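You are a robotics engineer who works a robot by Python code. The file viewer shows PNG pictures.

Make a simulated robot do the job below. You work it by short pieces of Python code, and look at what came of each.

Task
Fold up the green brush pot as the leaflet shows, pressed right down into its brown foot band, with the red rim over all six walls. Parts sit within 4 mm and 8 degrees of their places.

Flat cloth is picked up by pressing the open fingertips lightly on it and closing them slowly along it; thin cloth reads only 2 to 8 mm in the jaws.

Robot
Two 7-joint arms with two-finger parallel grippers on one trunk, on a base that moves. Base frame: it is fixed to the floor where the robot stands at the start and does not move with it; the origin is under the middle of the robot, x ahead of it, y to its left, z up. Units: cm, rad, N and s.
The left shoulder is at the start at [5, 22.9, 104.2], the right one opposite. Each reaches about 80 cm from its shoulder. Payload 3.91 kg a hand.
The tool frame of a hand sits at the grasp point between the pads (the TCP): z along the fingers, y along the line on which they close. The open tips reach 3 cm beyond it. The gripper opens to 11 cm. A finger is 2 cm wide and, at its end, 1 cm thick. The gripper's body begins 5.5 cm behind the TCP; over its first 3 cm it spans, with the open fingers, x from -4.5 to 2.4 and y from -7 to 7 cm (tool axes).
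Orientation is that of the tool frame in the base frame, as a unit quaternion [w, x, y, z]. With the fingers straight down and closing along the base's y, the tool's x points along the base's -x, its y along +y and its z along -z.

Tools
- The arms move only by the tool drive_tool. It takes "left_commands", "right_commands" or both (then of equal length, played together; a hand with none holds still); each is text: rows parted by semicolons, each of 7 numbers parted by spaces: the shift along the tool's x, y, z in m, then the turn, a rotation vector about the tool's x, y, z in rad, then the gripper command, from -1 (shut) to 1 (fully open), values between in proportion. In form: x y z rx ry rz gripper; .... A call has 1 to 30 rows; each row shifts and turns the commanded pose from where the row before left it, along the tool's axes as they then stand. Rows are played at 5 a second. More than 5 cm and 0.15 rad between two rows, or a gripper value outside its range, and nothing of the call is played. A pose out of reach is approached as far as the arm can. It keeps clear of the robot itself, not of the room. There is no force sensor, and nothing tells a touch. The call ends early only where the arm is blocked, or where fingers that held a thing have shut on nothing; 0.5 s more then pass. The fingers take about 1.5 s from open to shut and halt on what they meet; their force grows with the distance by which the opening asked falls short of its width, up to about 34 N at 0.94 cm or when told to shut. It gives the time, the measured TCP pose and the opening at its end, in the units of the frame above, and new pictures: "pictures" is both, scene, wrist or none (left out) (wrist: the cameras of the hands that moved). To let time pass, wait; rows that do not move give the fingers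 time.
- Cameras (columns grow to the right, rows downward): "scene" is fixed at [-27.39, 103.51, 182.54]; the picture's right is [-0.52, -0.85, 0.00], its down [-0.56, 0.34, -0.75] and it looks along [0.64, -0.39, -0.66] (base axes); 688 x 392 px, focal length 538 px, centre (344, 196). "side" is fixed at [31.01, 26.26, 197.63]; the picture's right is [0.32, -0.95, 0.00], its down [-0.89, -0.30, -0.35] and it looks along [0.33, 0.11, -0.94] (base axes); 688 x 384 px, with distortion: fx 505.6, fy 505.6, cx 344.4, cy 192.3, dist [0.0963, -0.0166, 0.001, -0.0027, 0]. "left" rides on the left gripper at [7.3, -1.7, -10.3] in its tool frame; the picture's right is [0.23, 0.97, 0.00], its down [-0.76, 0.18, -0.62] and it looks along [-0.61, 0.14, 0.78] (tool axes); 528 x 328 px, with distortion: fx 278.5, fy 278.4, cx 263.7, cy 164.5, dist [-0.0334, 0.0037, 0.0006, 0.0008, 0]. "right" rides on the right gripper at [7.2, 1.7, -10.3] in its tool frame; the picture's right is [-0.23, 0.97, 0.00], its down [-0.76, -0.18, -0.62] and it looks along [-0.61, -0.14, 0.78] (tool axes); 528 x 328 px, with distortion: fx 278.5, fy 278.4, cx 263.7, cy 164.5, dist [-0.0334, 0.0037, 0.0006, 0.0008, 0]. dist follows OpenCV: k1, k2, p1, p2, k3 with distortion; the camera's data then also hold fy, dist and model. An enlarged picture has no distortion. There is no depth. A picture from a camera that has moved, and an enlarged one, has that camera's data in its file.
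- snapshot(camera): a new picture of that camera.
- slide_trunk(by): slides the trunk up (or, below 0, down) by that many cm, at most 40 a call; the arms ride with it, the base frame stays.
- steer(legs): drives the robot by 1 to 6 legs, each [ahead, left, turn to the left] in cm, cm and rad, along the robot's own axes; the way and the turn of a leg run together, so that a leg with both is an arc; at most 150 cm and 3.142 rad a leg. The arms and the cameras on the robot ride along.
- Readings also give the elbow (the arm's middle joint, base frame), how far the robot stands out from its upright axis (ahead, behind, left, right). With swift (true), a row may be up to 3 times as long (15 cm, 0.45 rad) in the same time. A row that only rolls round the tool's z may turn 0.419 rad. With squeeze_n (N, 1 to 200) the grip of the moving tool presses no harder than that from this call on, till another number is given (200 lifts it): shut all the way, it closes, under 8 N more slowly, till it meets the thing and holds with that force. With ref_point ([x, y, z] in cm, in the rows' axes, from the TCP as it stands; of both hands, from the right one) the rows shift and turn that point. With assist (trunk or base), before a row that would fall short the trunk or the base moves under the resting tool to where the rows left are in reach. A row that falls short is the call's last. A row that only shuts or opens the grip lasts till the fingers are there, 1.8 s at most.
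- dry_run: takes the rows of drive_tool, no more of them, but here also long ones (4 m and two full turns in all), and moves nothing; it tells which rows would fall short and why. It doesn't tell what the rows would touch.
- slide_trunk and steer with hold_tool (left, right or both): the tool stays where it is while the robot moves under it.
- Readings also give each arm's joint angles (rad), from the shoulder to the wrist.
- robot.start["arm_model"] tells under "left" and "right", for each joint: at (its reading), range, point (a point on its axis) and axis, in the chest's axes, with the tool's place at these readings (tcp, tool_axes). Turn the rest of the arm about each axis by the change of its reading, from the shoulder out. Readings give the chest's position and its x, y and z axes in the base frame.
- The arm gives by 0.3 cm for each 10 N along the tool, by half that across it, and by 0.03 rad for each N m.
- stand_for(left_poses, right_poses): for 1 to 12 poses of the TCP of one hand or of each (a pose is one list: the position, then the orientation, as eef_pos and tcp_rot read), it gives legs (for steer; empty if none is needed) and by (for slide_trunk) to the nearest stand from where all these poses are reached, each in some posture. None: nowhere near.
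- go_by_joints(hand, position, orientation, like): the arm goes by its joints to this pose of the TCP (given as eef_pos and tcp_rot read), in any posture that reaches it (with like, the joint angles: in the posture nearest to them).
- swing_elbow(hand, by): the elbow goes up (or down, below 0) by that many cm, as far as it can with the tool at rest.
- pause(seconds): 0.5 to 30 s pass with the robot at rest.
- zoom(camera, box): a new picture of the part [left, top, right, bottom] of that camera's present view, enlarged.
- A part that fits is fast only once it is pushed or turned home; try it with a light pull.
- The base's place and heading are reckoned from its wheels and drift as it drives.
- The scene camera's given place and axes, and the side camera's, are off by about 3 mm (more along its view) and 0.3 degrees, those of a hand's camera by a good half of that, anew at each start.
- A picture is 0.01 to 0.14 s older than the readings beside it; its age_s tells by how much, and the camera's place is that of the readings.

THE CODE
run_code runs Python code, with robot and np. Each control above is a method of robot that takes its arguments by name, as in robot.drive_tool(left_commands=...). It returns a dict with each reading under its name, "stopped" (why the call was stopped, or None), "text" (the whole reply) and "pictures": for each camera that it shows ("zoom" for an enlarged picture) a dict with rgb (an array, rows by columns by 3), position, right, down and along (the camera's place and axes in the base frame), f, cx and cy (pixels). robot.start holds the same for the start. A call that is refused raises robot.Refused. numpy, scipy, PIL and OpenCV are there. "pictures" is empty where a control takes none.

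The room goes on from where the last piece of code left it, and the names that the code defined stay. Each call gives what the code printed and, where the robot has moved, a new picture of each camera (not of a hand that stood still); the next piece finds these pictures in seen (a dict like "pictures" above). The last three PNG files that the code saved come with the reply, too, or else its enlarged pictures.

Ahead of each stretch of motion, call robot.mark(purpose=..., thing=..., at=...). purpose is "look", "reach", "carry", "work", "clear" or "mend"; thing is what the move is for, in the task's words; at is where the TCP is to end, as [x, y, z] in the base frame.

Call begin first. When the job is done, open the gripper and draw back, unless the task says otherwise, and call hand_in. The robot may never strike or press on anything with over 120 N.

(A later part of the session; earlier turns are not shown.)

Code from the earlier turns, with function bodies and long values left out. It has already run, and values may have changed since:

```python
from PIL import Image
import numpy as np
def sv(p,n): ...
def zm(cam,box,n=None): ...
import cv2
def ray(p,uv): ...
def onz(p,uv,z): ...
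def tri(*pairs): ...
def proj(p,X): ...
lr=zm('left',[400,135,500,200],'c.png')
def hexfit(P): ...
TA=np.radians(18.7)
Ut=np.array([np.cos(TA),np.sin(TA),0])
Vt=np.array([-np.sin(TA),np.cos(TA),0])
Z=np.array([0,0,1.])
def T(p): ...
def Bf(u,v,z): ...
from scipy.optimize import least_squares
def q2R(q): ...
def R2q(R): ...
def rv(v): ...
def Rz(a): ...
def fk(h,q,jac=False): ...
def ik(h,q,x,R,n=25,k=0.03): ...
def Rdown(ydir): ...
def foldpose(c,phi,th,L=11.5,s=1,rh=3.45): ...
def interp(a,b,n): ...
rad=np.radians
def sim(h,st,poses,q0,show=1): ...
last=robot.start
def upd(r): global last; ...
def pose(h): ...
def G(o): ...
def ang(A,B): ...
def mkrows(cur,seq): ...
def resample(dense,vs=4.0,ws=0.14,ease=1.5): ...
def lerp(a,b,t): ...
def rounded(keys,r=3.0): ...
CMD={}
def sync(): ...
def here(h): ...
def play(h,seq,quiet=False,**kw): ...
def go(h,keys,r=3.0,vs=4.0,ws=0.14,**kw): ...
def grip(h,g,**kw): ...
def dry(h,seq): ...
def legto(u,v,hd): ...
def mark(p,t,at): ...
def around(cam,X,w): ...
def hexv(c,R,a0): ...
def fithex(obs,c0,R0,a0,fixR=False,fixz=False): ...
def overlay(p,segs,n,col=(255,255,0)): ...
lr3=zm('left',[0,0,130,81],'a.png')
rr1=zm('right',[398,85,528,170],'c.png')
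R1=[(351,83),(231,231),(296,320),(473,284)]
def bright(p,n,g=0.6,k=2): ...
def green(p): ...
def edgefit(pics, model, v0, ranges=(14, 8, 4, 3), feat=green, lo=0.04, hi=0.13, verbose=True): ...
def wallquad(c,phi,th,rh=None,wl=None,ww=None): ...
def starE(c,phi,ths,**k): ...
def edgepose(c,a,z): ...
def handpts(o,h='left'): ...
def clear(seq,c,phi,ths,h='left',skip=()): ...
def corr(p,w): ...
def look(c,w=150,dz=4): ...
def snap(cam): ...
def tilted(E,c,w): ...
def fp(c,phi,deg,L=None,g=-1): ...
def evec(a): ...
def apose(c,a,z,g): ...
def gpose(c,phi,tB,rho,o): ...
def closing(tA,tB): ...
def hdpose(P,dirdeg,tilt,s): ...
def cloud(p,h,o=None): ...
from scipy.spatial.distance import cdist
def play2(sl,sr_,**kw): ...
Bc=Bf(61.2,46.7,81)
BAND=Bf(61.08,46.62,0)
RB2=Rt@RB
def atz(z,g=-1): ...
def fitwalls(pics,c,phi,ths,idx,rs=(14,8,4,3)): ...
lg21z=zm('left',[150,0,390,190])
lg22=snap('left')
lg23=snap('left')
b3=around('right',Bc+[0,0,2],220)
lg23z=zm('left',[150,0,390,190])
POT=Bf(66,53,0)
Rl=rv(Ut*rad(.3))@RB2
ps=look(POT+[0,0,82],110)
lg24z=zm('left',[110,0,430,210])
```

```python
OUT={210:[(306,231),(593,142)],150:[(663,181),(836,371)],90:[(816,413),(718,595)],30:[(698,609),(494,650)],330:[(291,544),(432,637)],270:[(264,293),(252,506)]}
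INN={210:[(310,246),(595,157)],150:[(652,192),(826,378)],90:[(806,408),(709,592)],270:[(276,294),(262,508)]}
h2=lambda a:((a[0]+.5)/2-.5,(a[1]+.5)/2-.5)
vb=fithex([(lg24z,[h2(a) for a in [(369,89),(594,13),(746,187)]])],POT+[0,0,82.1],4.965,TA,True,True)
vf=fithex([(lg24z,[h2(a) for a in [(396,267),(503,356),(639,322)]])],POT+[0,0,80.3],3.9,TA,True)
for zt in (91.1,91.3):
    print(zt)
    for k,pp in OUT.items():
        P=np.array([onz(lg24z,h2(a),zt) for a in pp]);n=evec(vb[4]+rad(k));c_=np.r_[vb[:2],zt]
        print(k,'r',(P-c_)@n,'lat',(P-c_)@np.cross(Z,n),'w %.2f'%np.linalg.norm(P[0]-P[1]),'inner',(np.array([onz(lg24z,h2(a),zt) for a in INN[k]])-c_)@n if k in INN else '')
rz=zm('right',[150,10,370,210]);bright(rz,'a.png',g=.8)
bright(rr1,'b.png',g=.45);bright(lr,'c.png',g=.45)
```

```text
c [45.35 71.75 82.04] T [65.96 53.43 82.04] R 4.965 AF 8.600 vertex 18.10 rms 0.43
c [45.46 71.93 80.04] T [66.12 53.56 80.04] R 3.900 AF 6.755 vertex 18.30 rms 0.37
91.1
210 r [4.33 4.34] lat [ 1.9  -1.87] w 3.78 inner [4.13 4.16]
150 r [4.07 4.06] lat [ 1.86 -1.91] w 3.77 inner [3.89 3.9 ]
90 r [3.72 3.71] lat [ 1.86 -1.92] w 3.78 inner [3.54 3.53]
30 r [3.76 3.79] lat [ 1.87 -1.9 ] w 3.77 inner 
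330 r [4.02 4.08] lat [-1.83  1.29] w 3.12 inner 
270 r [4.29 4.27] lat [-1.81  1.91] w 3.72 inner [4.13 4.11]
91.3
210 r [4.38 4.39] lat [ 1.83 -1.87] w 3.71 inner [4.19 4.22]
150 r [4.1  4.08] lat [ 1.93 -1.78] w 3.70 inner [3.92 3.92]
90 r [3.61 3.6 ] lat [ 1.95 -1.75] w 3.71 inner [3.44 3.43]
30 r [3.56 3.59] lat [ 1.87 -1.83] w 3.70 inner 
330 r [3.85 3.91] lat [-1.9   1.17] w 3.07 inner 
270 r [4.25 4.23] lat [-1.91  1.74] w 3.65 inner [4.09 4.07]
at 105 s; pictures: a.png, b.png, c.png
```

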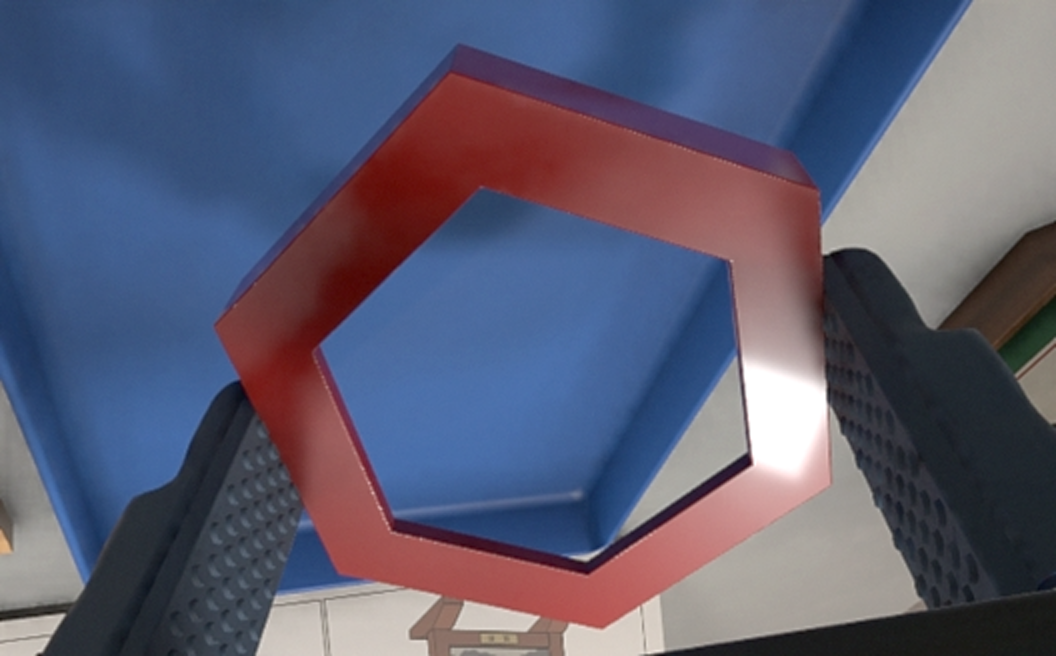

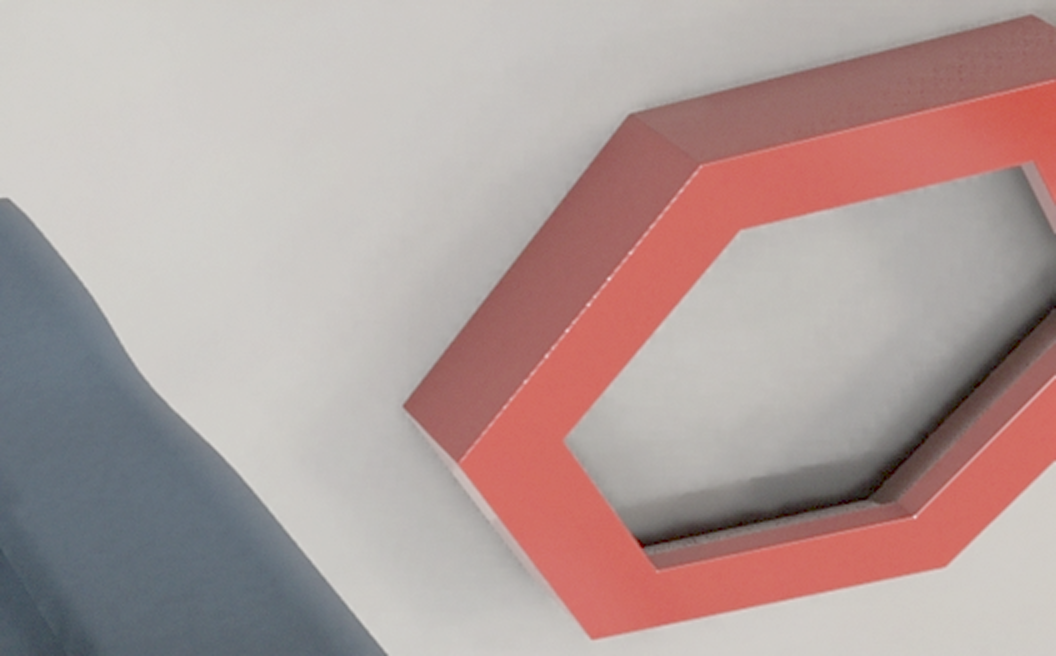

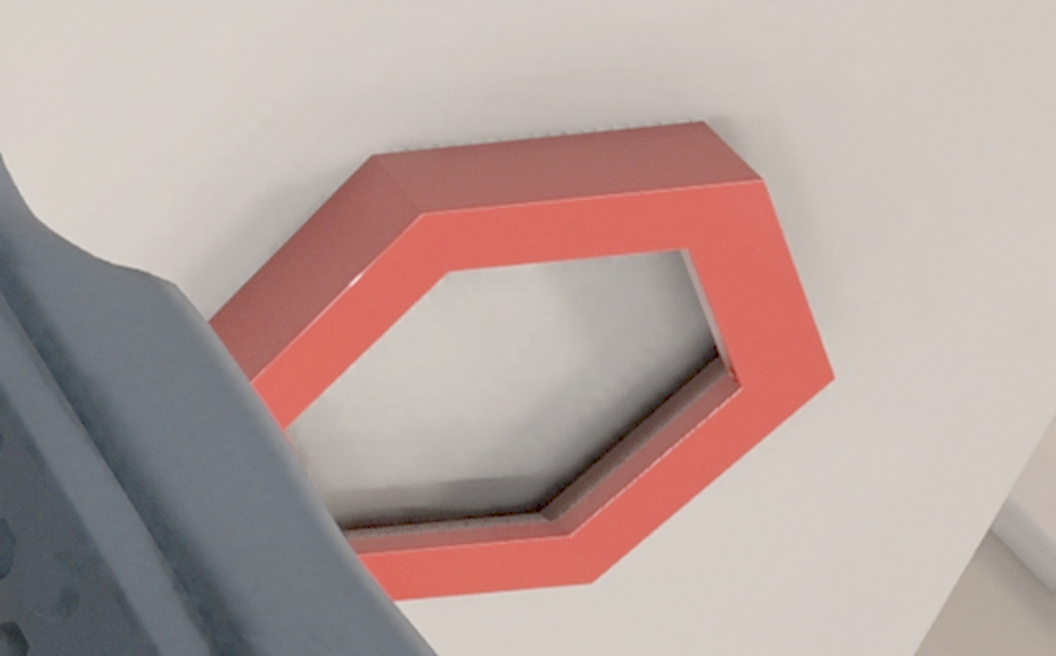

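```python
def crop(p,box,n,k=6,g=.45):
    a=p['rgb'][box[1]:box[3],box[0]:box[2]].astype(float);a=np.clip((a/255)**g*330,0,255).astype(np.uint8)
    Image.fromarray(cv2.resize(a,None,fx=k,fy=k,interpolation=cv2.INTER_CUBIC)).save(n)
crop(rr1,[370,190,528,290],'a.png');crop(lr,[200,190,360,290],'b.png');crop(lr3,[70,150,280,290],'c.png',k=5)
for p,top,bot,inn,m in [(rr1,R1,[(202,203),(315,56),(516,7)],[(370,115),(282,220),(329,286),(458,258),(516,80)],(435,249)),(lr,[(211,106),(383,90),(417,188),(297,291)],[(187,77),(352,61)],[(224,135),(343,124),(370,193),(286,267)],(270,256))]:
    v=fithex([(p,top)],[48,80,81.6],4.965,rad(-9.2),True)
    H=hexv(v[:3],4.965,v[4]);zs=[]
    for uv in bot:
        o,d=ray(p,uv);zs.append(min(((np.linalg.norm(np.cross(np.array([h[0],h[1],z])-o,d)),z) for h in H for z in np.arange(79,81.0,.01)))[1])
    print('height',v[2]-np.array(zs),'mouth AF',np.linalg.norm(onz(p,m,np.mean(zs))[:2]-v[:2])*3**.5)
```

```text
c [47.84 79.9  81.6 ] T [70.93 60.34 81.6 ] R 129.011 AF 223.453 vertex -9.11 rms 0.53
height [1.56 1.62 1.6 ] mouth AF 8.191695228902319
c [48.04 80.14 81.76] T [71.2  60.51 81.76] R 4.907 AF 8.499 vertex -9.33 rms 0.64
height [1.54 1.52] mouth AF 8.187453927360751
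at 105 s; pictures: a.png, b.png, c.png
```

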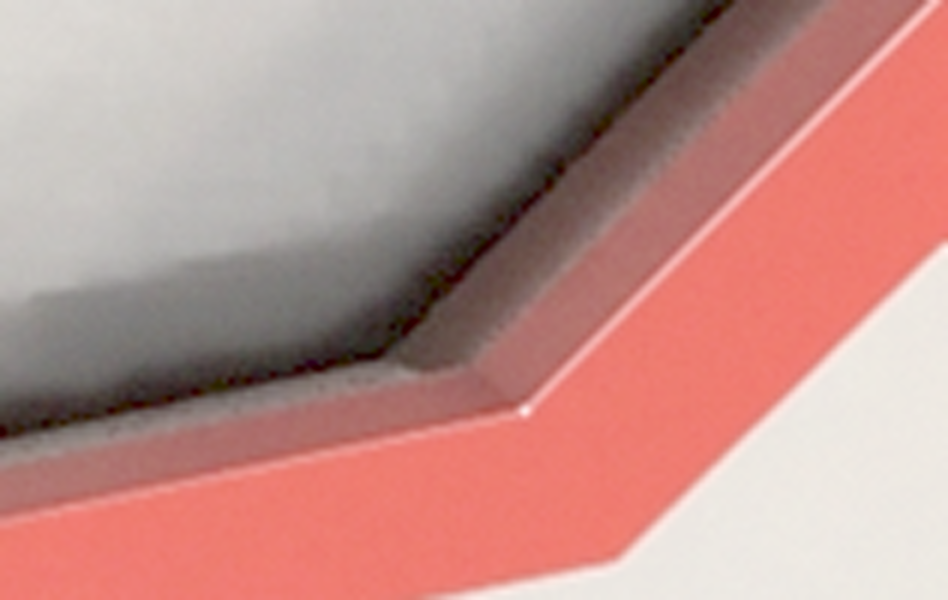

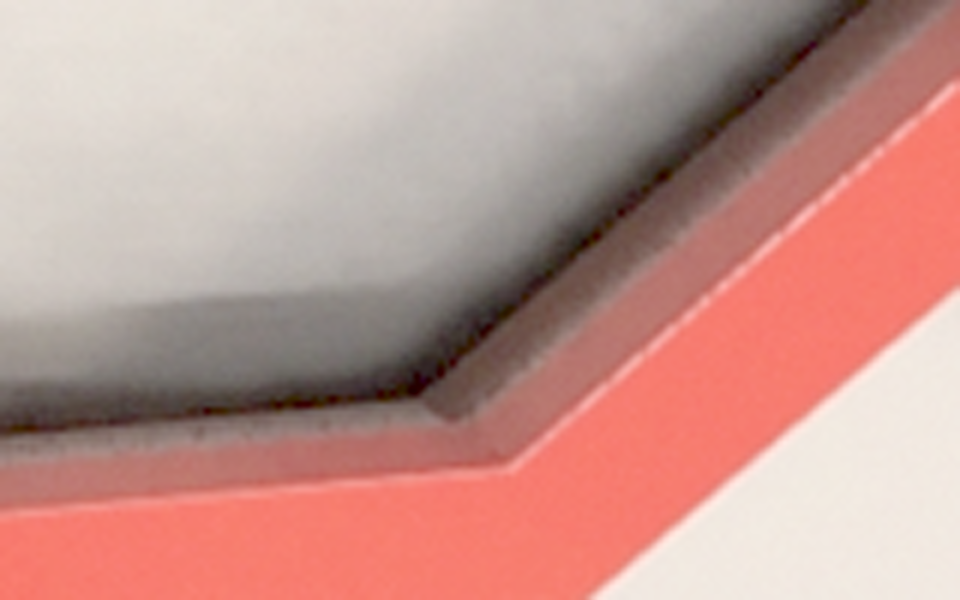

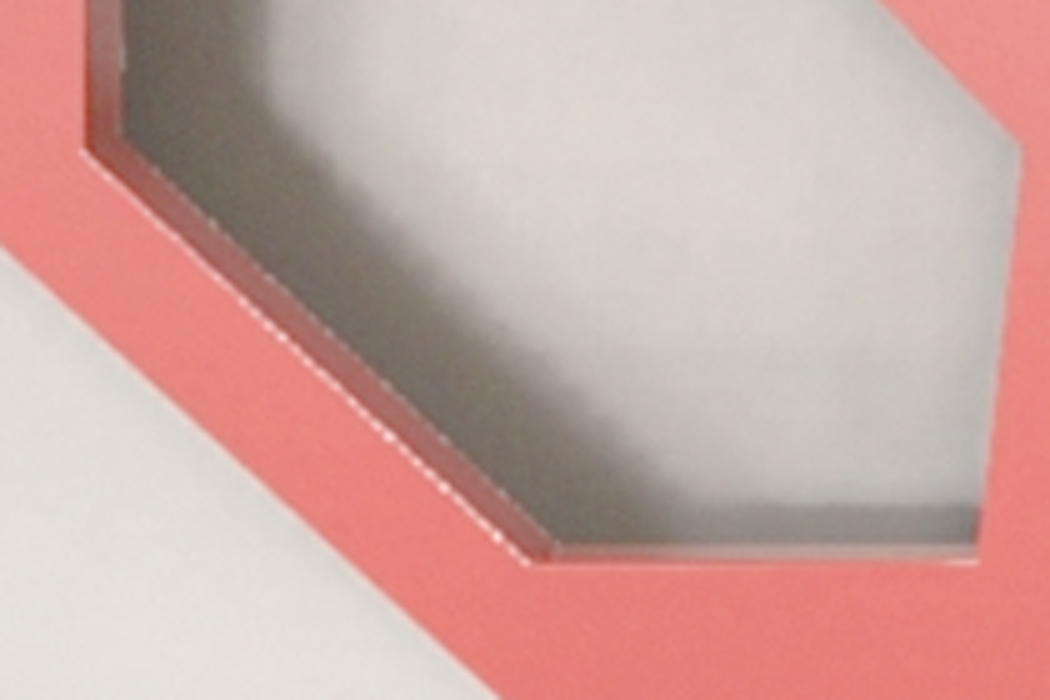

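```python
PC=Bf(65.93,53.15,0);A0=rad(18.15)
def sidepose(dirdeg,pitch,up,h,o,back=2.0):
    e=evec(A0+rad(dirdeg));p=rad(pitch);z=-(np.cos(p)*e+np.sin(p)*Z);xx=up*(np.cos(p)*Z-np.sin(p)*e)
    return (PC+h*Z-back*z,np.stack([xx,np.cross(z,xx),z],1),G(o))
h0=here('left')
for dd,pt,up,h in [(120,0,1,86),(120,10,1,85.5),(120,15,1,85),(120,20,1,84),(120,22,-1,86.5),(180,20,-1,86.5),(180,10,1,85.5)]:
    p=sidepose(dd,pt,up,h,10.5);pre=sidepose(dd,pt,up,h,10.5,back=9)
    ks=[(h0[0]+[0,0,4],h0[1],1),(np.r_[pre[0][:2],95],lerp(h0,pre,.5)[1],1),pre,p]
    print(dd,pt,up,'turn %.2f'%ang(h0[1],p[1]));dry('left',ks)
    sim('left',(24.4,53.9,-11.2,111.8),[('k',(Rz(-TA)@k[0],Rz(-TA)@k[1])) for k in ks[1:]],last['left_joint angles'])
```

```text
120 0 1 turn 2.41
every row is in reach
k [ 1.    1.28 -1.13  2.26  1.94 -0.85  1.77] err 0.00 marg 0.25 elbow [ 48.69 102.16 106.78]
k [-0.45  0.7  -0.2   2.18  2.22 -0.35  1.41] err 0.00 marg 0.24 elbow [28.94 96.33 89.36]
k [-0.13  0.68 -0.5   2.09  1.95 -0.17  1.7 ] err 0.00 marg 0.37 elbow [35.89 94.11 87.1 ]
120 10 1 turn 2.35
every row is in reach
k [ 1.08  1.25 -1.17  2.28  1.83 -0.92  1.94] err 0.00 marg 0.23 elbow [ 49.75 101.59 107.03]
k [-0.2   1.12 -0.55  2.3   2.02  0.05  1.85] err 0.00 marg 0.18 elbow [ 37.98 102.6   97.41]
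k [ 0.48  1.04 -1.22  2.18  2.26  0.26  1.72] err 0.00 marg 0.27 elbow [47.19 98.97 96.69]
120 15 1 turn 2.32
every row is in reach
k [ 1.12  1.22 -1.19  2.28  1.78 -0.96  2.03] err 0.00 marg 0.23 elbow [ 50.48 101.15 107.16]
k [-0.36  0.9  -0.26  2.35  1.09 -0.33  2.71] err 0.00 marg 0.15 elbow [33.43 99.82 92.62]
k [-0.21  0.4  -0.24  2.2   1.   -0.7   2.49] err 0.00 marg 0.23 elbow [32.03 87.53 83.26]
120 20 1 turn 2.29
every row is in reach
k [ 1.17  1.2  -1.21  2.29  1.74 -1.    2.1 ] err 0.00 marg 0.23 elbow [ 51.32 100.61 107.3 ]
k [-0.33  0.82 -0.21  2.38  1.   -0.52  2.78] err 0.00 marg 0.06 elbow [32.98 98.32 90.86]
k [-0.2   0.33 -0.21  2.21  0.91 -0.85  2.53] err 0.00 marg 0.21 elbow [31.79 85.52 82.5 ]
120 22 -1 turn 1.53
left hand would fall short: row 2, 3, 4 (row 2: joint 4 at its end (1 is at the shoulder); short by 0.7 cm and 0.052 rad; another posture of the arm reaches the last pose; with assist the robot looks for a place from which the rows are in reach)
k [ 1.4   1.08 -1.46  2.51  1.01 -1.23  1.25] err 2.71 marg 0.00 elbow [ 54.67  98.22 109.31]
k [ 0.76  1.35 -1.41  2.45 -0.16 -0.31  1.21] err 5.77 marg 0.00 elbow [ 45.56 103.48 105.77]
k [ 0.8   1.08 -1.43  2.28 -0.04 -0.42  1.09] err 0.00 marg 0.14 elbow [ 50.59  98.95 100.56]
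180 20 -1 turn 1.22
left hand would fall short: row 3 (row 3: the arm would meet the robot's body; short by 1.4 cm and 0.157 rad; another posture of the arm reaches the last pose; with assist the robot looks for a place from which the rows are in reach)
k [ 1.8   0.3  -1.78  2.42  1.14 -1.72  2.3 ] err 0.00 marg 0.10 elbow [ 64.14  76.67 118.13]
k [ 1.79 -0.28 -2.35  2.33  0.83 -2.01  2.95] err 1.29 marg 0.00 elbow [ 60.23  59.98 116.93]
k [ 1.61  0.05 -2.32  2.2   0.41 -1.99  2.56] err 0.82 marg 0.00 elbow [ 64.23  69.37 111.61]
180 10 1 turn 3.13
left hand would fall short: row 2, 3, 4 (row 2: joint 4 at its end (1 is at the shoulder); short by 2.2 cm and 0.367 rad; another posture of the arm reaches the last pose; with assist the robot looks for a place from which the rows are in reach)
k [ 0.42  0.69 -0.81  2.51  0.41 -1.41  2.82] err 11.98 marg 0.00 elbow [48.44 91.39 89.59]
k [-1.08 -0.4  -0.55  2.22  0.27  0.16  2.08] err 12.92 marg 0.00 elbow [ 7.7  67.22 96.99]
k [-0.78 -0.4  -0.32  2.13  0.52 -0.02  1.82] err 18.28 marg 0.00 elbow [13.05 66.56 90.39]
at 105 s; pictures: scene, side
```

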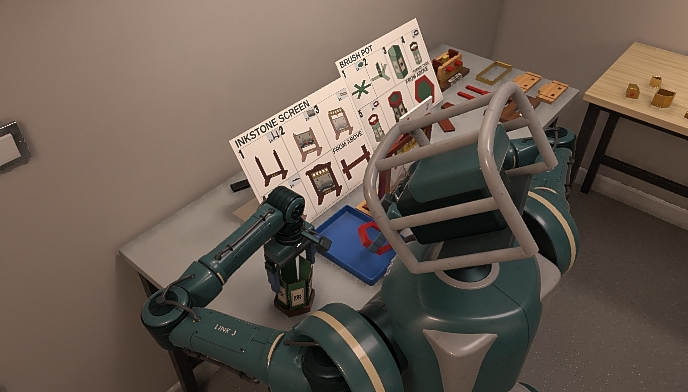

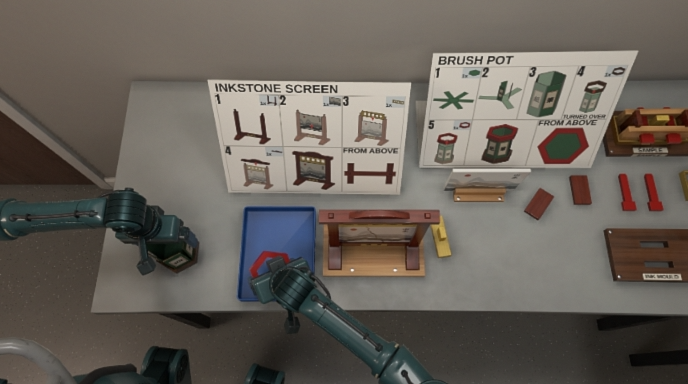

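```python
h0=here('left')
p=sidepose(120,6,1,85.3,10.5);pre=sidepose(120,6,1,85.3,10.5,back=8)
k1=(h0[0]+[0,0,4.2],h0[1],G(10.5))
k2=(PC+9.5*evec(A0+rad(120))+[0,0,95.5],lerp(h0,pre,.25)[1],G(10.5))
k3=(PC+9*evec(A0+rad(120))+[0,0,89.5],lerp(h0,pre,.9)[1],G(10.5))
k4=sidepose(120,6,1,85.5,10.5,back=5)
seq=resample(rounded([h0,k1,k2,k3,k4,p],1.5),vs=2.5)
cl=clear(seq,PC+[0,0,80.15],A0+rad(30),[rad(87)]*6);print(len(seq))
print('hands',min(cdist(cloud(s,'left'),cloud(here('right'),'right',8.55)).min() for s in seq))
r=dry('left',seq[:30]);assert 'every row' in r['text'] and cl>.6
mark('reach','green brush pot',p[0])
play('left',seq)
lg25=snap('left');ps=look(PC+[0,0,82],90);sv(ps[0],'a.png');sv(ps[1],'b.png')
```

```text
clear of walls 0.85, of table 1.51
22
hands 11.773484614463339
every row is in reach
left 22 rows t 110.2 pos [44.29 72.57 85.51] err [ 0.36 -0.24  0.  ] aerr 0.011 open 10.36 q [ 0.1   0.87 -0.81  2.12  2.5   0.07  1.29] elb [41.87 97.05 91.48]
at 110 s; pictures: scene, left, side, a.png, b.png
```

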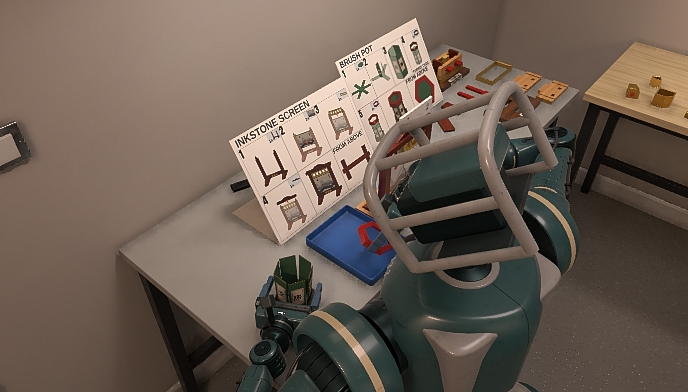

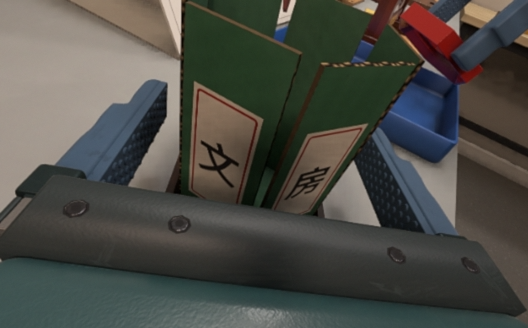

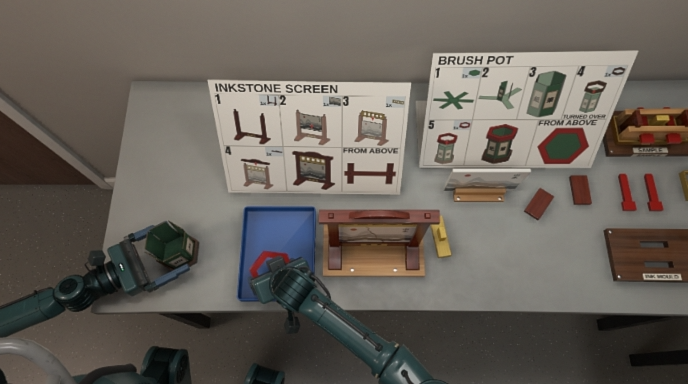

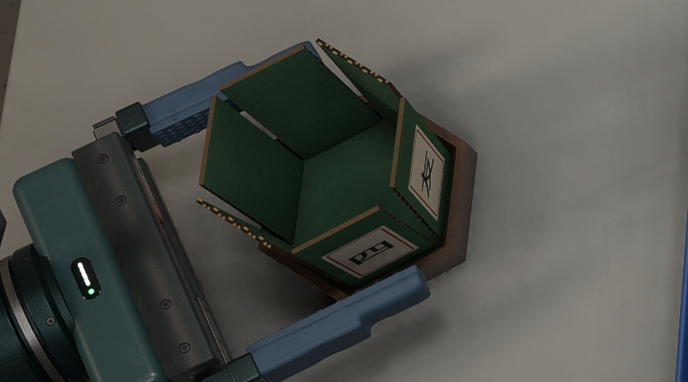

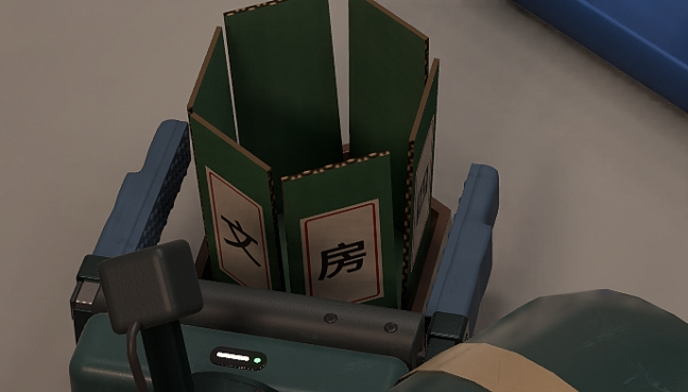

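```python
def fixL(p):
    q=dict(p);q['position']=np.array(p['position'])-0.22*pose('left')[1][:,1];return q
x,R=pose('left');lz=fixL(lg25)
for zt in (91.0,91.2):
    P=np.array([onz(lz,a,zt) for a in [(185,2),(301,54),(320,66),(421,64)]]);print(zt,(P-x)@R,np.linalg.norm(P[0]-P[1]),np.linalg.norm(P[2]-P[3]))
SO={30:[(219,92),(304,45)],90:[(210,96),(199,185)],150:[(196,202),(269,249)],210:[(294,254),(380,209)],270:[(394,187),(406,98)],330:[(319,39),(391,83)]}
def tipsfit(p,D,zt,c):
    rr={}
    for k,pp in D.items():
        P=np.array([onz(p,a,zt) for a in pp]);n=evec(A0+rad(k));rr[k]=((P-c)@n).mean();print(k,'r',(P-c)@n,'lat',(P-c)@np.cross(Z,n))
    return rr
tipsfit(ps[0],SO,91.15,PC)
print('fingertips side cam',[(onz(ps[0],a,86.15)-x)@R for a in [(418,266),(318,57)]])
# rim in the right tool frame
xr,Rr_=pose('right')
def intool(p,x,R):
    q=dict(p);q['position']=(np.array(p['position'])-x)@R
    for k in ('right','down','along'): q[k]=np.array(p[k])@R
    return q
rz=zm('right',[150,10,370,210]);bright(rz,'a.png',g=.8);rzt=intool(rz,xr,Rr_)
top=[h2(a) for a in [(215,326),(451,71),(818,190),(831,482),(604,628),(338,574)]];inn=[h2(a) for a in [(314,350),(481,186),(731,261),(753,464),(588,574),(391,530)]];bot=[h2(a) for a in [(458,44),(795,151)]]
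def rimres(w):
    Rw=rv(w[3:6]);out=[]
    for pts,Rad,dz in ((top,4.965,0),(inn,w[6],0),(bot,4.965,w[7])):
        Q=proj(rzt,hexv([0,0,dz],Rad,0)@Rw.T+w[:3])
        for a in pts: d=Q-a;out+=list(d[np.argmin((d**2).sum(1))])
    return np.array(out)
s_=least_squares(rimres,[0,0,1.7,0,0,0,3.53,1.6]);print(s_.x[:3],np.degrees(s_.x[3:6]),s_.x[6:],np.sqrt(np.mean(s_.fun**2)));RW=s_.x
```

```text
91.0 [[ 5.42 -3.81 -0.95]
 [ 5.23 -0.34 -2.84]
 [ 5.18  0.12 -3.33]
 [ 5.41  4.   -1.14]] 3.9579008471748893 4.457616744827456
91.2 [[ 5.55 -3.67 -1.64]
 [ 5.38 -0.45 -3.39]
 [ 5.33 -0.02 -3.84]
 [ 5.54  3.58 -1.81]] 3.6700881299988373 4.133465423964015
30 r [3.68 3.86] lat [ 2.08 -1.76]
90 r [3.99 3.88] lat [-1.97  1.79]
150 r [4.11 4.13] lat [-2.12  1.64]
210 r [4.16 4.14] lat [-1.95  1.81]
270 r [4.09 4.11] lat [-1.76  2.  ]
330 r [3.98 3.99] lat [ 2.09 -1.64]
fingertips side cam [array([0.94, 5.43, 2.82]), array([ 0.91, -5.19,  2.75])]
[0.06 0.01 1.51] [ 0.41  0.13 -0.03] [3.54 1.52] 0.45944746886108884
at 110 s; pictures: a.png
```

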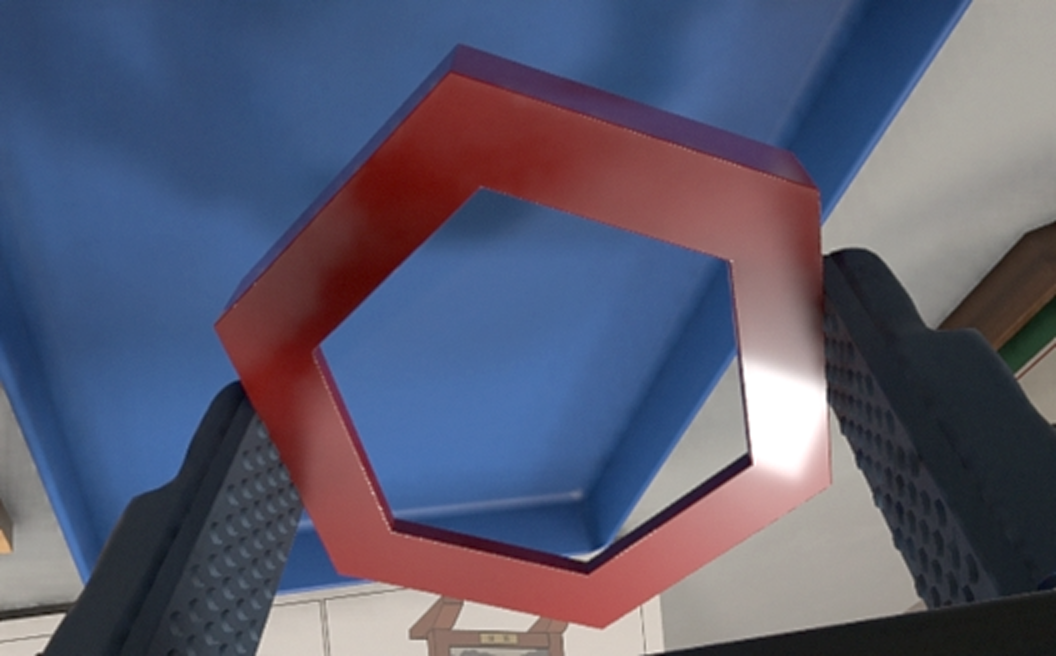

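```python
EH=evec(A0+rad(120));ES=evec(A0+rad(30));ZTIP=91.15
def rimpose(c,s,z,tau,lat=0,yaw=0):
    R=rv(np.cross(EH,Z)*rad(tau))@Rdown(A0+np.pi/2+rad(yaw))
    M=np.r_[c[:2],0]+s*EH+lat*ES+z*Z
    return (M-R@np.array([0.06,0,3.2]),R,-1)
print('tilt check (high side up)',(rimpose(PC,0,0,7)[1]@Rdown(A0+np.pi/2).T@EH)[2])
CMD['right']=(CMD['right'][0]+np.array([.2,-.15,0]),CMD['right'][1])
hov=rimpose(PC,-.3,ZTIP+3,7);h0=here('right')
k1=(Bf(61,37,98.5),lerp(h0,hov,.6)[1],-1);k2=(hov[0]+[0,0,1.2]-3*Vt,hov[1],-1)
sr_=resample(rounded([h0,k1,k2,hov],3),vs=3)
print('hands',min(cdist(cloud(s,'right',8.55),cloud(here('left'),'left')).min() for s in sr_))
xl,Rl_=CMD['left']
sl=[(xl,Rl_,G(o)) for o in (9.8,9.2,8.7,8.3,7.95,7.6,7.25)]
mark('carry','red rim',rimpose(PC,0,ZTIP-1.3,0)[0])
play2(sl,sr_)
rg2=snap('right');rg2z=zm('right',[130,0,400,215]);bright(rg2z,'a.png',g=.7);lg26=snap('left');ps=look(PC+[0,0,85],90);sv(ps[1],'b.png')
```

```text
tilt check (high side up) 0.12186934340514748
hands 5.072513508826073
every row is in reach
left 11 rows t 112.8 pos [44.24 72.6  85.56] err [ 0.31 -0.21  0.05] aerr 0.007 open 7.27 q [ 0.11  0.88 -0.82  2.13  2.5   0.08  1.3 ] elb [41.95 97.4  91.64]
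right 11 rows t 112.8 pos [46.   71.09 97.42] err [0.02 0.05 0.1 ] aerr 0.005 open 8.55 q [ 1.7   0.1  -1.6   1.51  1.79 -1.49  1.21] elb [ 54.85  23.27 115.95]
at 113 s; pictures: scene, right, left, side, a.png, b.png
```

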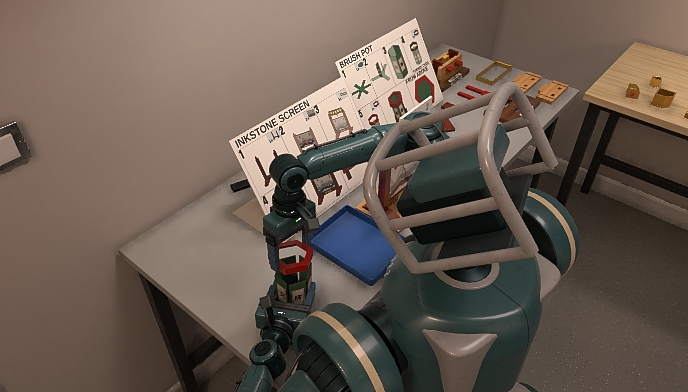

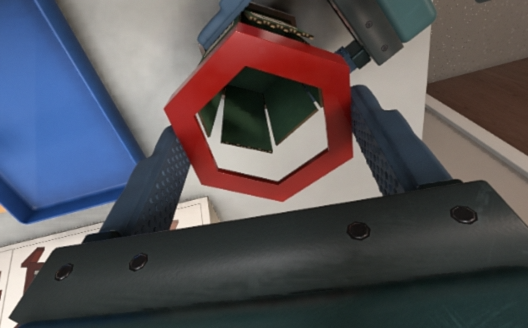

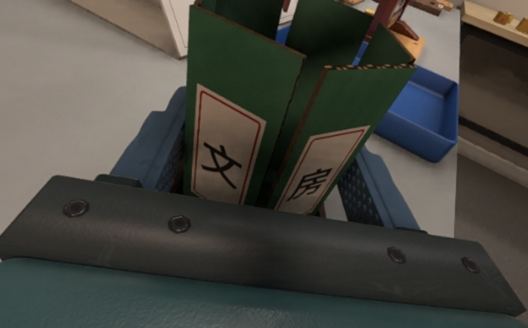

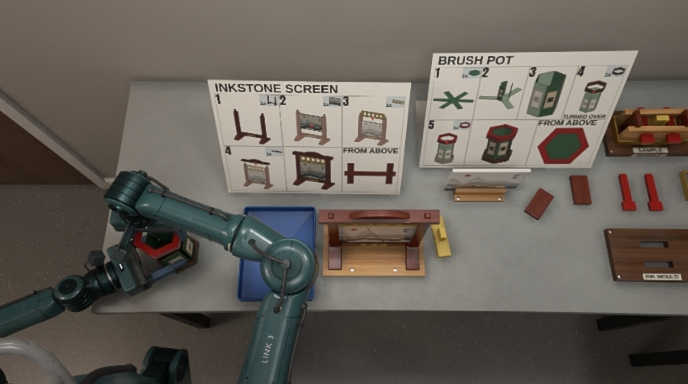

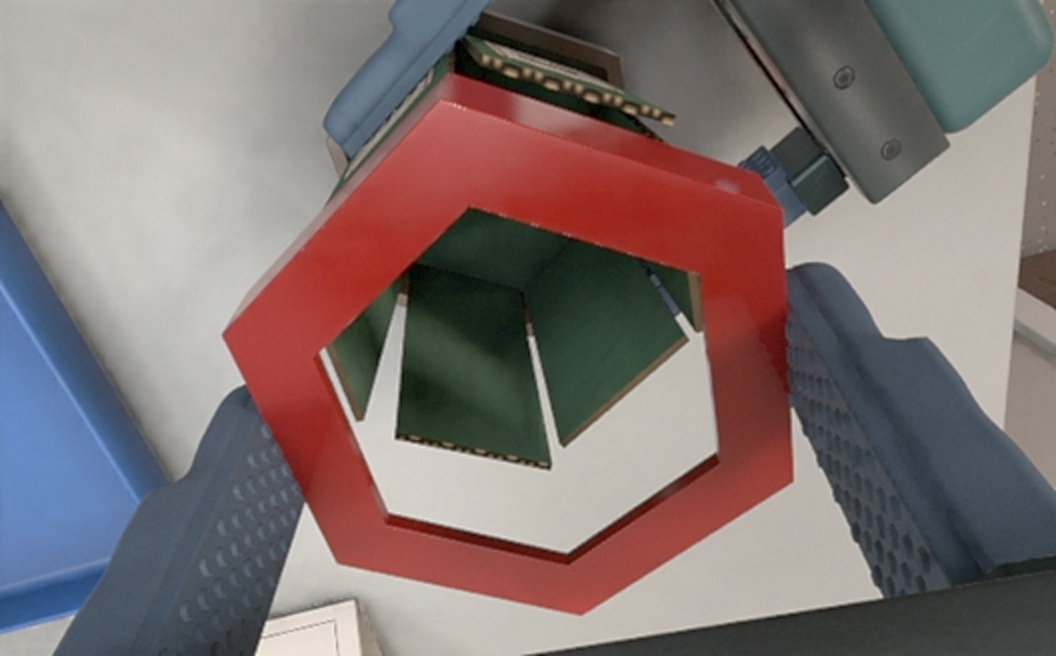

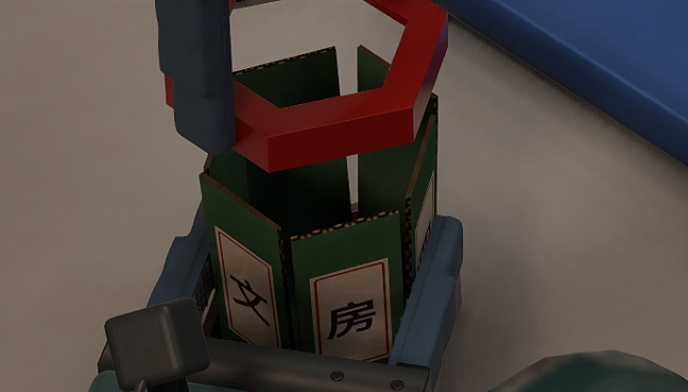

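```python
RO={150:[(482,53),(676,116)],330:[(396,439),(551,470)],30:[(565,446),(689,340)],90:[(703,330)],270:[(357,422)]}
RO={k:[h2(a) for a in v] for k,v in RO.items()}
for zt in (91.05,91.25): print(zt);tipsfit(rg2z,RO,zt,PC)
print('scene')
tipsfit(ps[1],{90:[(199,175),(279,230)],150:[(292,241),(400,214)],330:[(335,46)],270:[(362,44),(438,96)]},91.15,PC)
x,R=pose('right');print('rim mouth',T(x+R@[.06,0,3.2]),T(PC))
overlay(ps[1],[hexv([.06,0,dz],4.965,0)@R.T+x for dz in (1.6,3.2)],'a.png')
```

```text
91.05
150 r [4.01 4.01] lat [ 2.   -1.85]
330 r [4.21 4.16] lat [-1.86  1.92]
30 r [3.49 3.47] lat [-1.96  1.8 ]
90 r [3.63] lat [-1.96]
270 r [4.42] lat [2.04]
91.25
150 r [4.02 4.03] lat [ 2.01 -1.79]
330 r [4.09 4.05] lat [-1.88  1.86]
30 r [3.39 3.37] lat [-1.9   1.81]
90 r [3.59] lat [-1.86]
270 r [4.37] lat [1.94]
scene
90 r [3.95 3.84] lat [-1.89  1.91]
150 r [4.17 4.23] lat [-2.07  1.71]
330 r [3.92] lat [-1.65]
270 r [4.1  4.09] lat [ 1.91 -1.83]
rim mouth [66.13 52.93 94.25] [65.93 53.15  0.  ]
at 113 s; pictures: a.png
```

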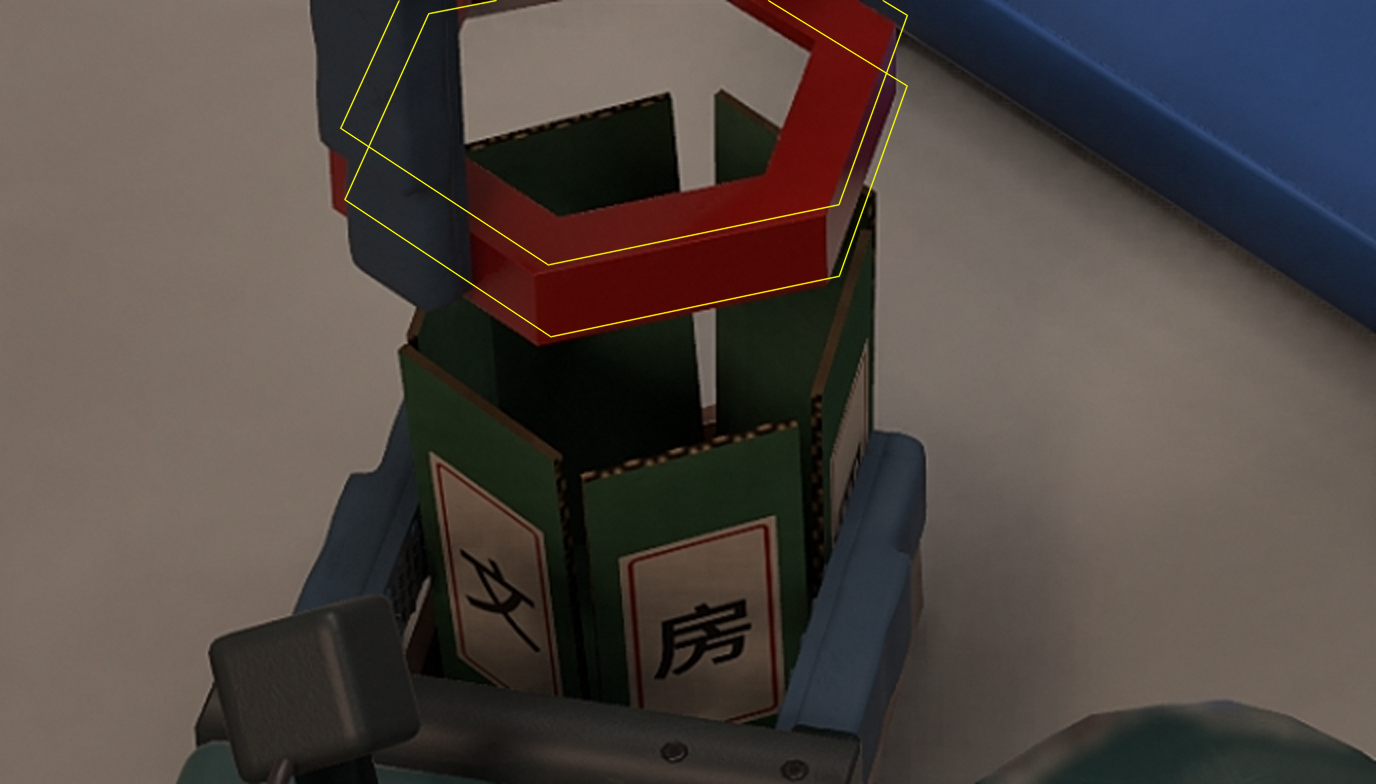

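```python
TC=PC+Bf(-.16,-.36,0)
mark('work','red rim',rimpose(TC,0,ZTIP-1.3,0)[0])
go('right',[rimpose(TC,-.35,ZTIP+1.4,7),rimpose(TC,-.35,ZTIP+.05,7)],r=.5,vs=.8)
x,R=pose('right');M=x+R@[.06,0,3.2]-TC;print('s,lat,z',M@EH,M@ES,M[2]-ZTIP)
rg3z=zm('right',[130,0,400,215]);bright(rg3z,'a.png',g=.7,k=1.5);lg27=zm('left',[170,0,450,174]);bright(lg27,'c.png',g=.7);ps=look(PC+[0,0,85],80);bright(ps[1],'b.png',g=.7,k=1.5)
```

```text
right 6 rows t 114.4 pos [46.03 70.71 94.27] err [ 0.05  0.09 -0.1 ] aerr 0.005 open 8.55 q [ 1.65  0.12 -1.63  1.54  1.74 -1.44  1.22] elb [ 54.86  22.75 114.54]
s,lat,z -0.33036016248921257 0.11796268862017417 -0.053630600743446166
at 114 s; pictures: scene, right, side, a.png, c.png, b.png
```

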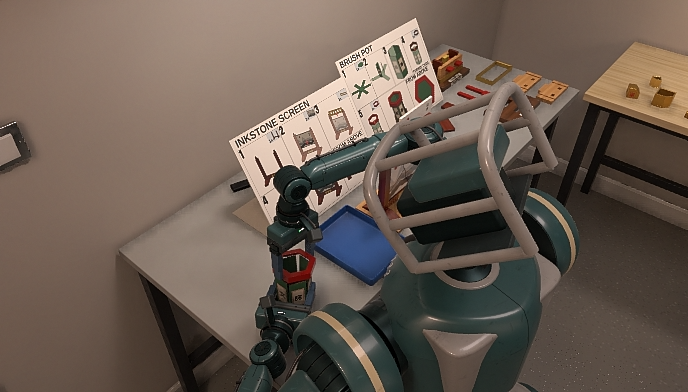

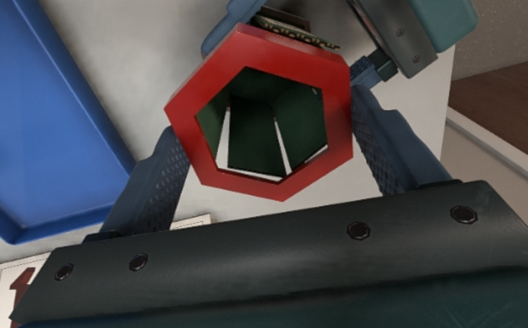

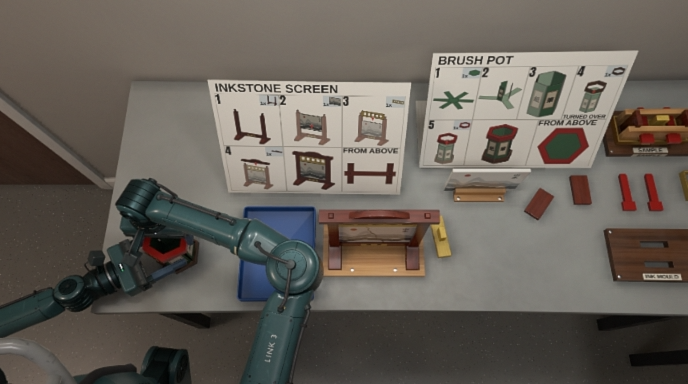

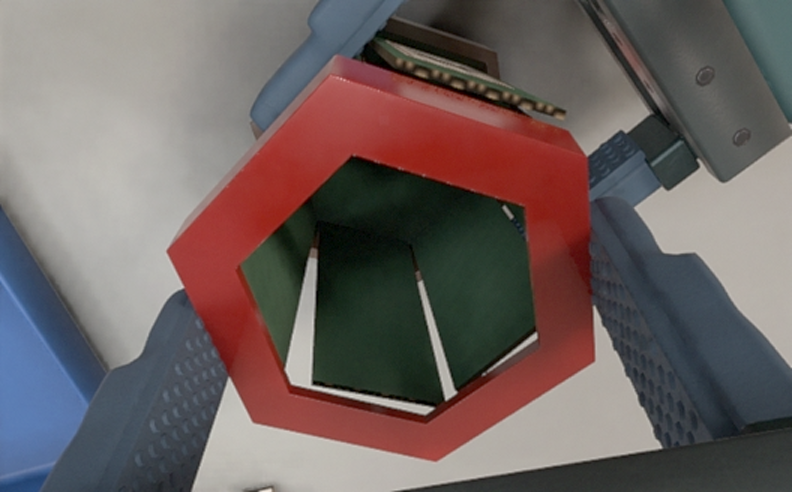

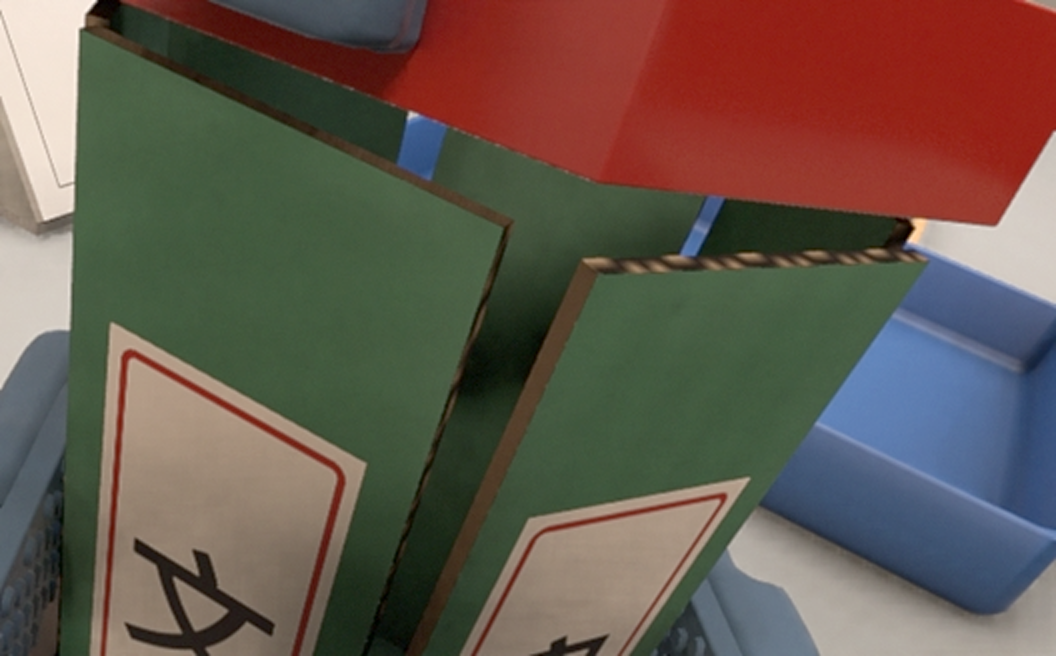

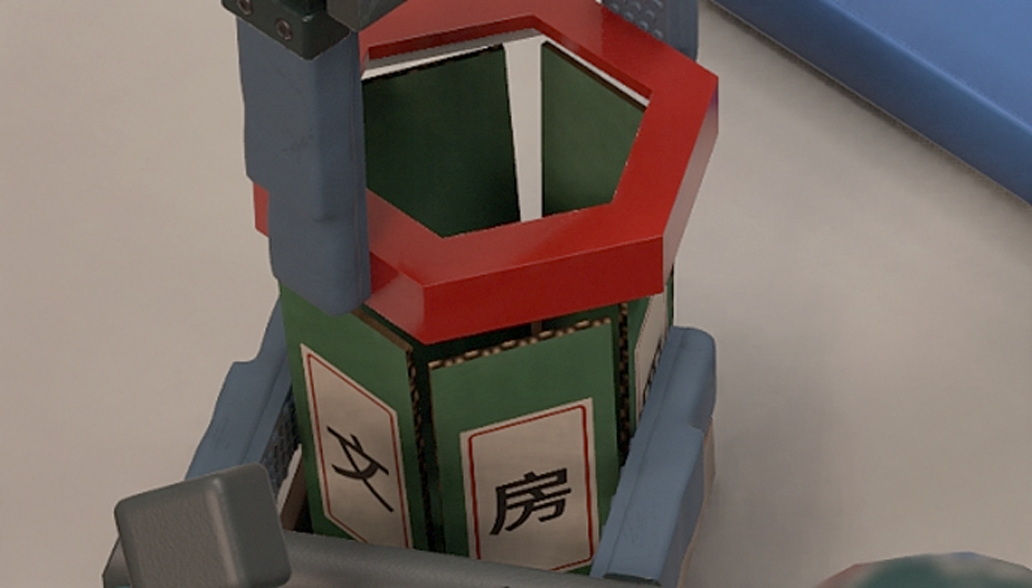

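```python
def hk(a,k): return ((a[0]+.5)/k-.5,(a[1]+.5)/k-.5)
x,R=pose('right')
RIMP=np.r_[hexv([.06,0,1.6],4.965,0),hexv([.06,0,3.15],4.965,0),hexv([.06,0,1.6],3.54,0)]
def align(p,pts,x,R):
    W=RIMP@R.T+x
    def f(t):
        Q=proj(p,W-t);out=[]
        for a in pts: d=Q-a;out+=list(d[np.argmin((d**2).sum(1))])
        return np.r_[out,t/.3]
    s=least_squares(f,np.zeros(3));print('shift',s.x,'rms %.2f'%np.sqrt(np.mean(s.fun**2)));q=dict(p);q['position']=np.array(p['position'])+s.x;return q
cs=align(ps[1],[hk(a,1.5) for a in [(424,288),(663,236),(718,79),(426,345),(662,292),(441,237),(612,203),(651,92),(534,15)]],x,R)
cr=align(rg3z,[hk(a,1.5) for a in [(167,250),(331,75),(587,156),(594,361),(436,461),(253,422),(238,265),(353,155),(524,206)]],x,R)
cl2=align(fixL(lg27),[hk(a,2) for a in [(600,181),(998,225)]],x,R)
def rimco(X):
    q=(X-x)@R-[.06,0,3.15];n=[np.array([np.cos(a),np.sin(a)]) for a in np.radians(np.arange(30,390,60))];return 'r %.2f, below mouth %.2f'%(max(q[:2]@m for m in n),q[2])
for nm,pairs in [('150 near',[(cs,hk((429,369),1.5)),(cr,hk((567,110),1.5)),(cl2,hk((597,272),2))]),('150 b',[(cs,hk((612,323),1.5)),(cr,hk((386,54),1.5)),(cl2,hk((928,261),2))]),('90 near',[(cs,hk((406,351),1.5)),(cl2,hk((503,227),2))]),('330 far',[(cs,hk((504,44),1.5)),(cr,hk((312,384),1.5))])]:
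    X,e_=tri(*pairs);print(nm,T(X),round(e_,3),rimco(X))
crop(rg3z,[170,200,380,310],'a.png',k=5);crop(ps[1],[230,0,450,100],'b.png',k=5)
```

```text
shift [-0.02 -0.02  0.15] rms 0.76
shift [-0.04  0.03  0.01] rms 0.63
shift [ 0.1  -0.14  0.12] rms 0.28
150 near [63.36 57.01 91.27] 0.041 r 4.55, below mouth 0.50
150 b [61.43 53.59 91.17] 0.116 r 4.48, below mouth 0.34
90 near [64.09 56.97 91.26] 0.002 r 4.38, below mouth 0.47
330 far [68.41 49.69 91.27] 0.016 r 3.46, below mouth -0.56
at 114 s; pictures: a.png, b.png
```

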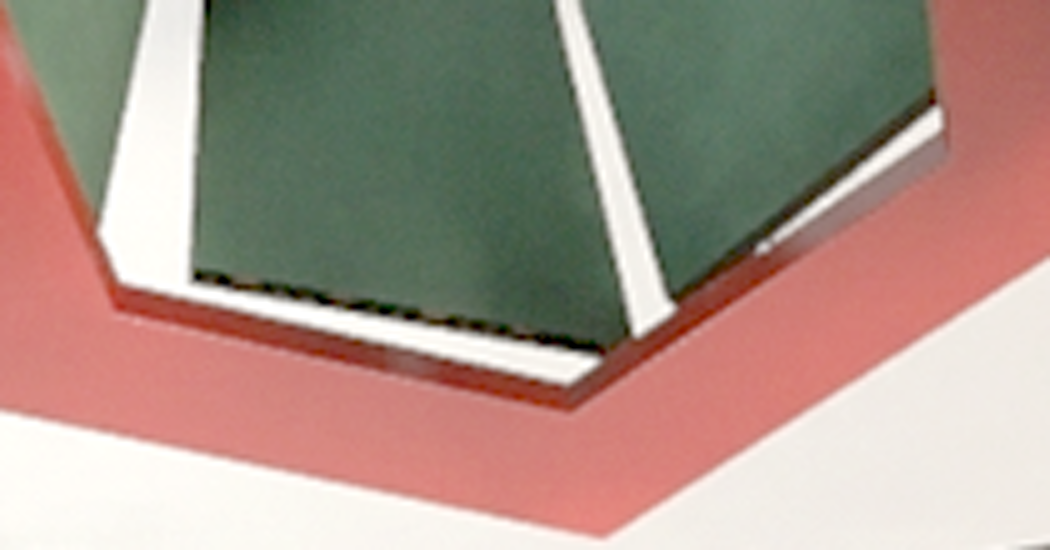

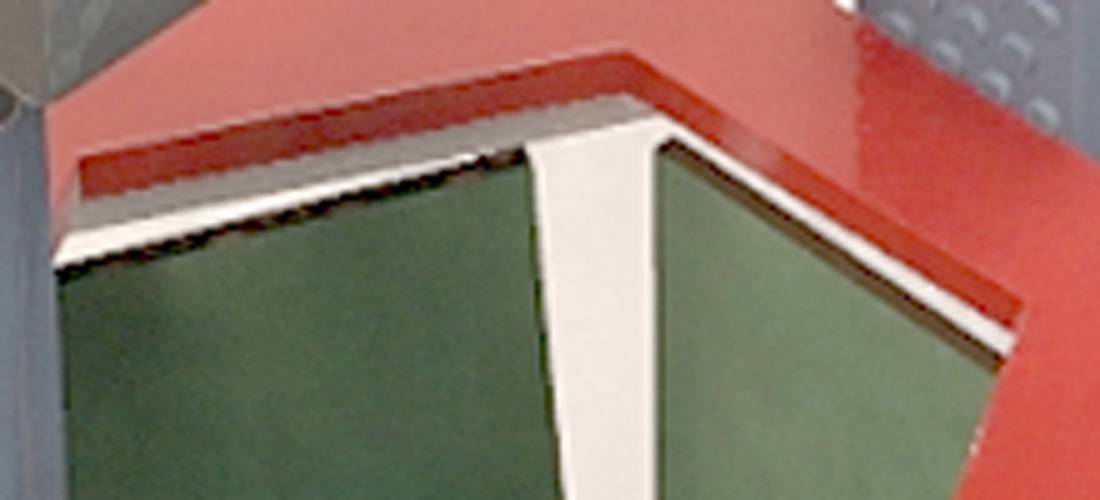

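```python
play('right',[rimpose(TC,s,ZTIP+.05,t,lat=l) for s,t,l in [(-.2,7,-.05),(0,6.7,-.1),(.18,6.3,-.12),(.3,6,-.12)]])
x,R=pose('right');M=x+R@[.06,0,3.2]-TC;print('s,lat,z',M@EH,M@ES,M[2]-ZTIP)
rg4z=zm('right',[130,0,400,215]);bright(rg4z,'a.png',g=.7,k=1.5);lg28=zm('left',[170,0,450,174]);bright(lg28,'c.png',g=.7);ps=look(PC+[0,0,85],80);bright(ps[1],'b.png',g=.7,k=1.5)
```

```text
right 4 rows t 115.6 pos [45.52 70.99 94.4 ] err [ 0.14 -0.01  0.02] aerr 0.002 open 8.55 q [ 1.66  0.11 -1.63  1.54  1.74 -1.45  1.24] elb [ 54.88  23.13 114.83]
s,lat,z 0.18587940722092194 -0.0220413516059918 0.0703236236891911
at 116 s; pictures: scene, right, side, a.png, c.png, b.png
```

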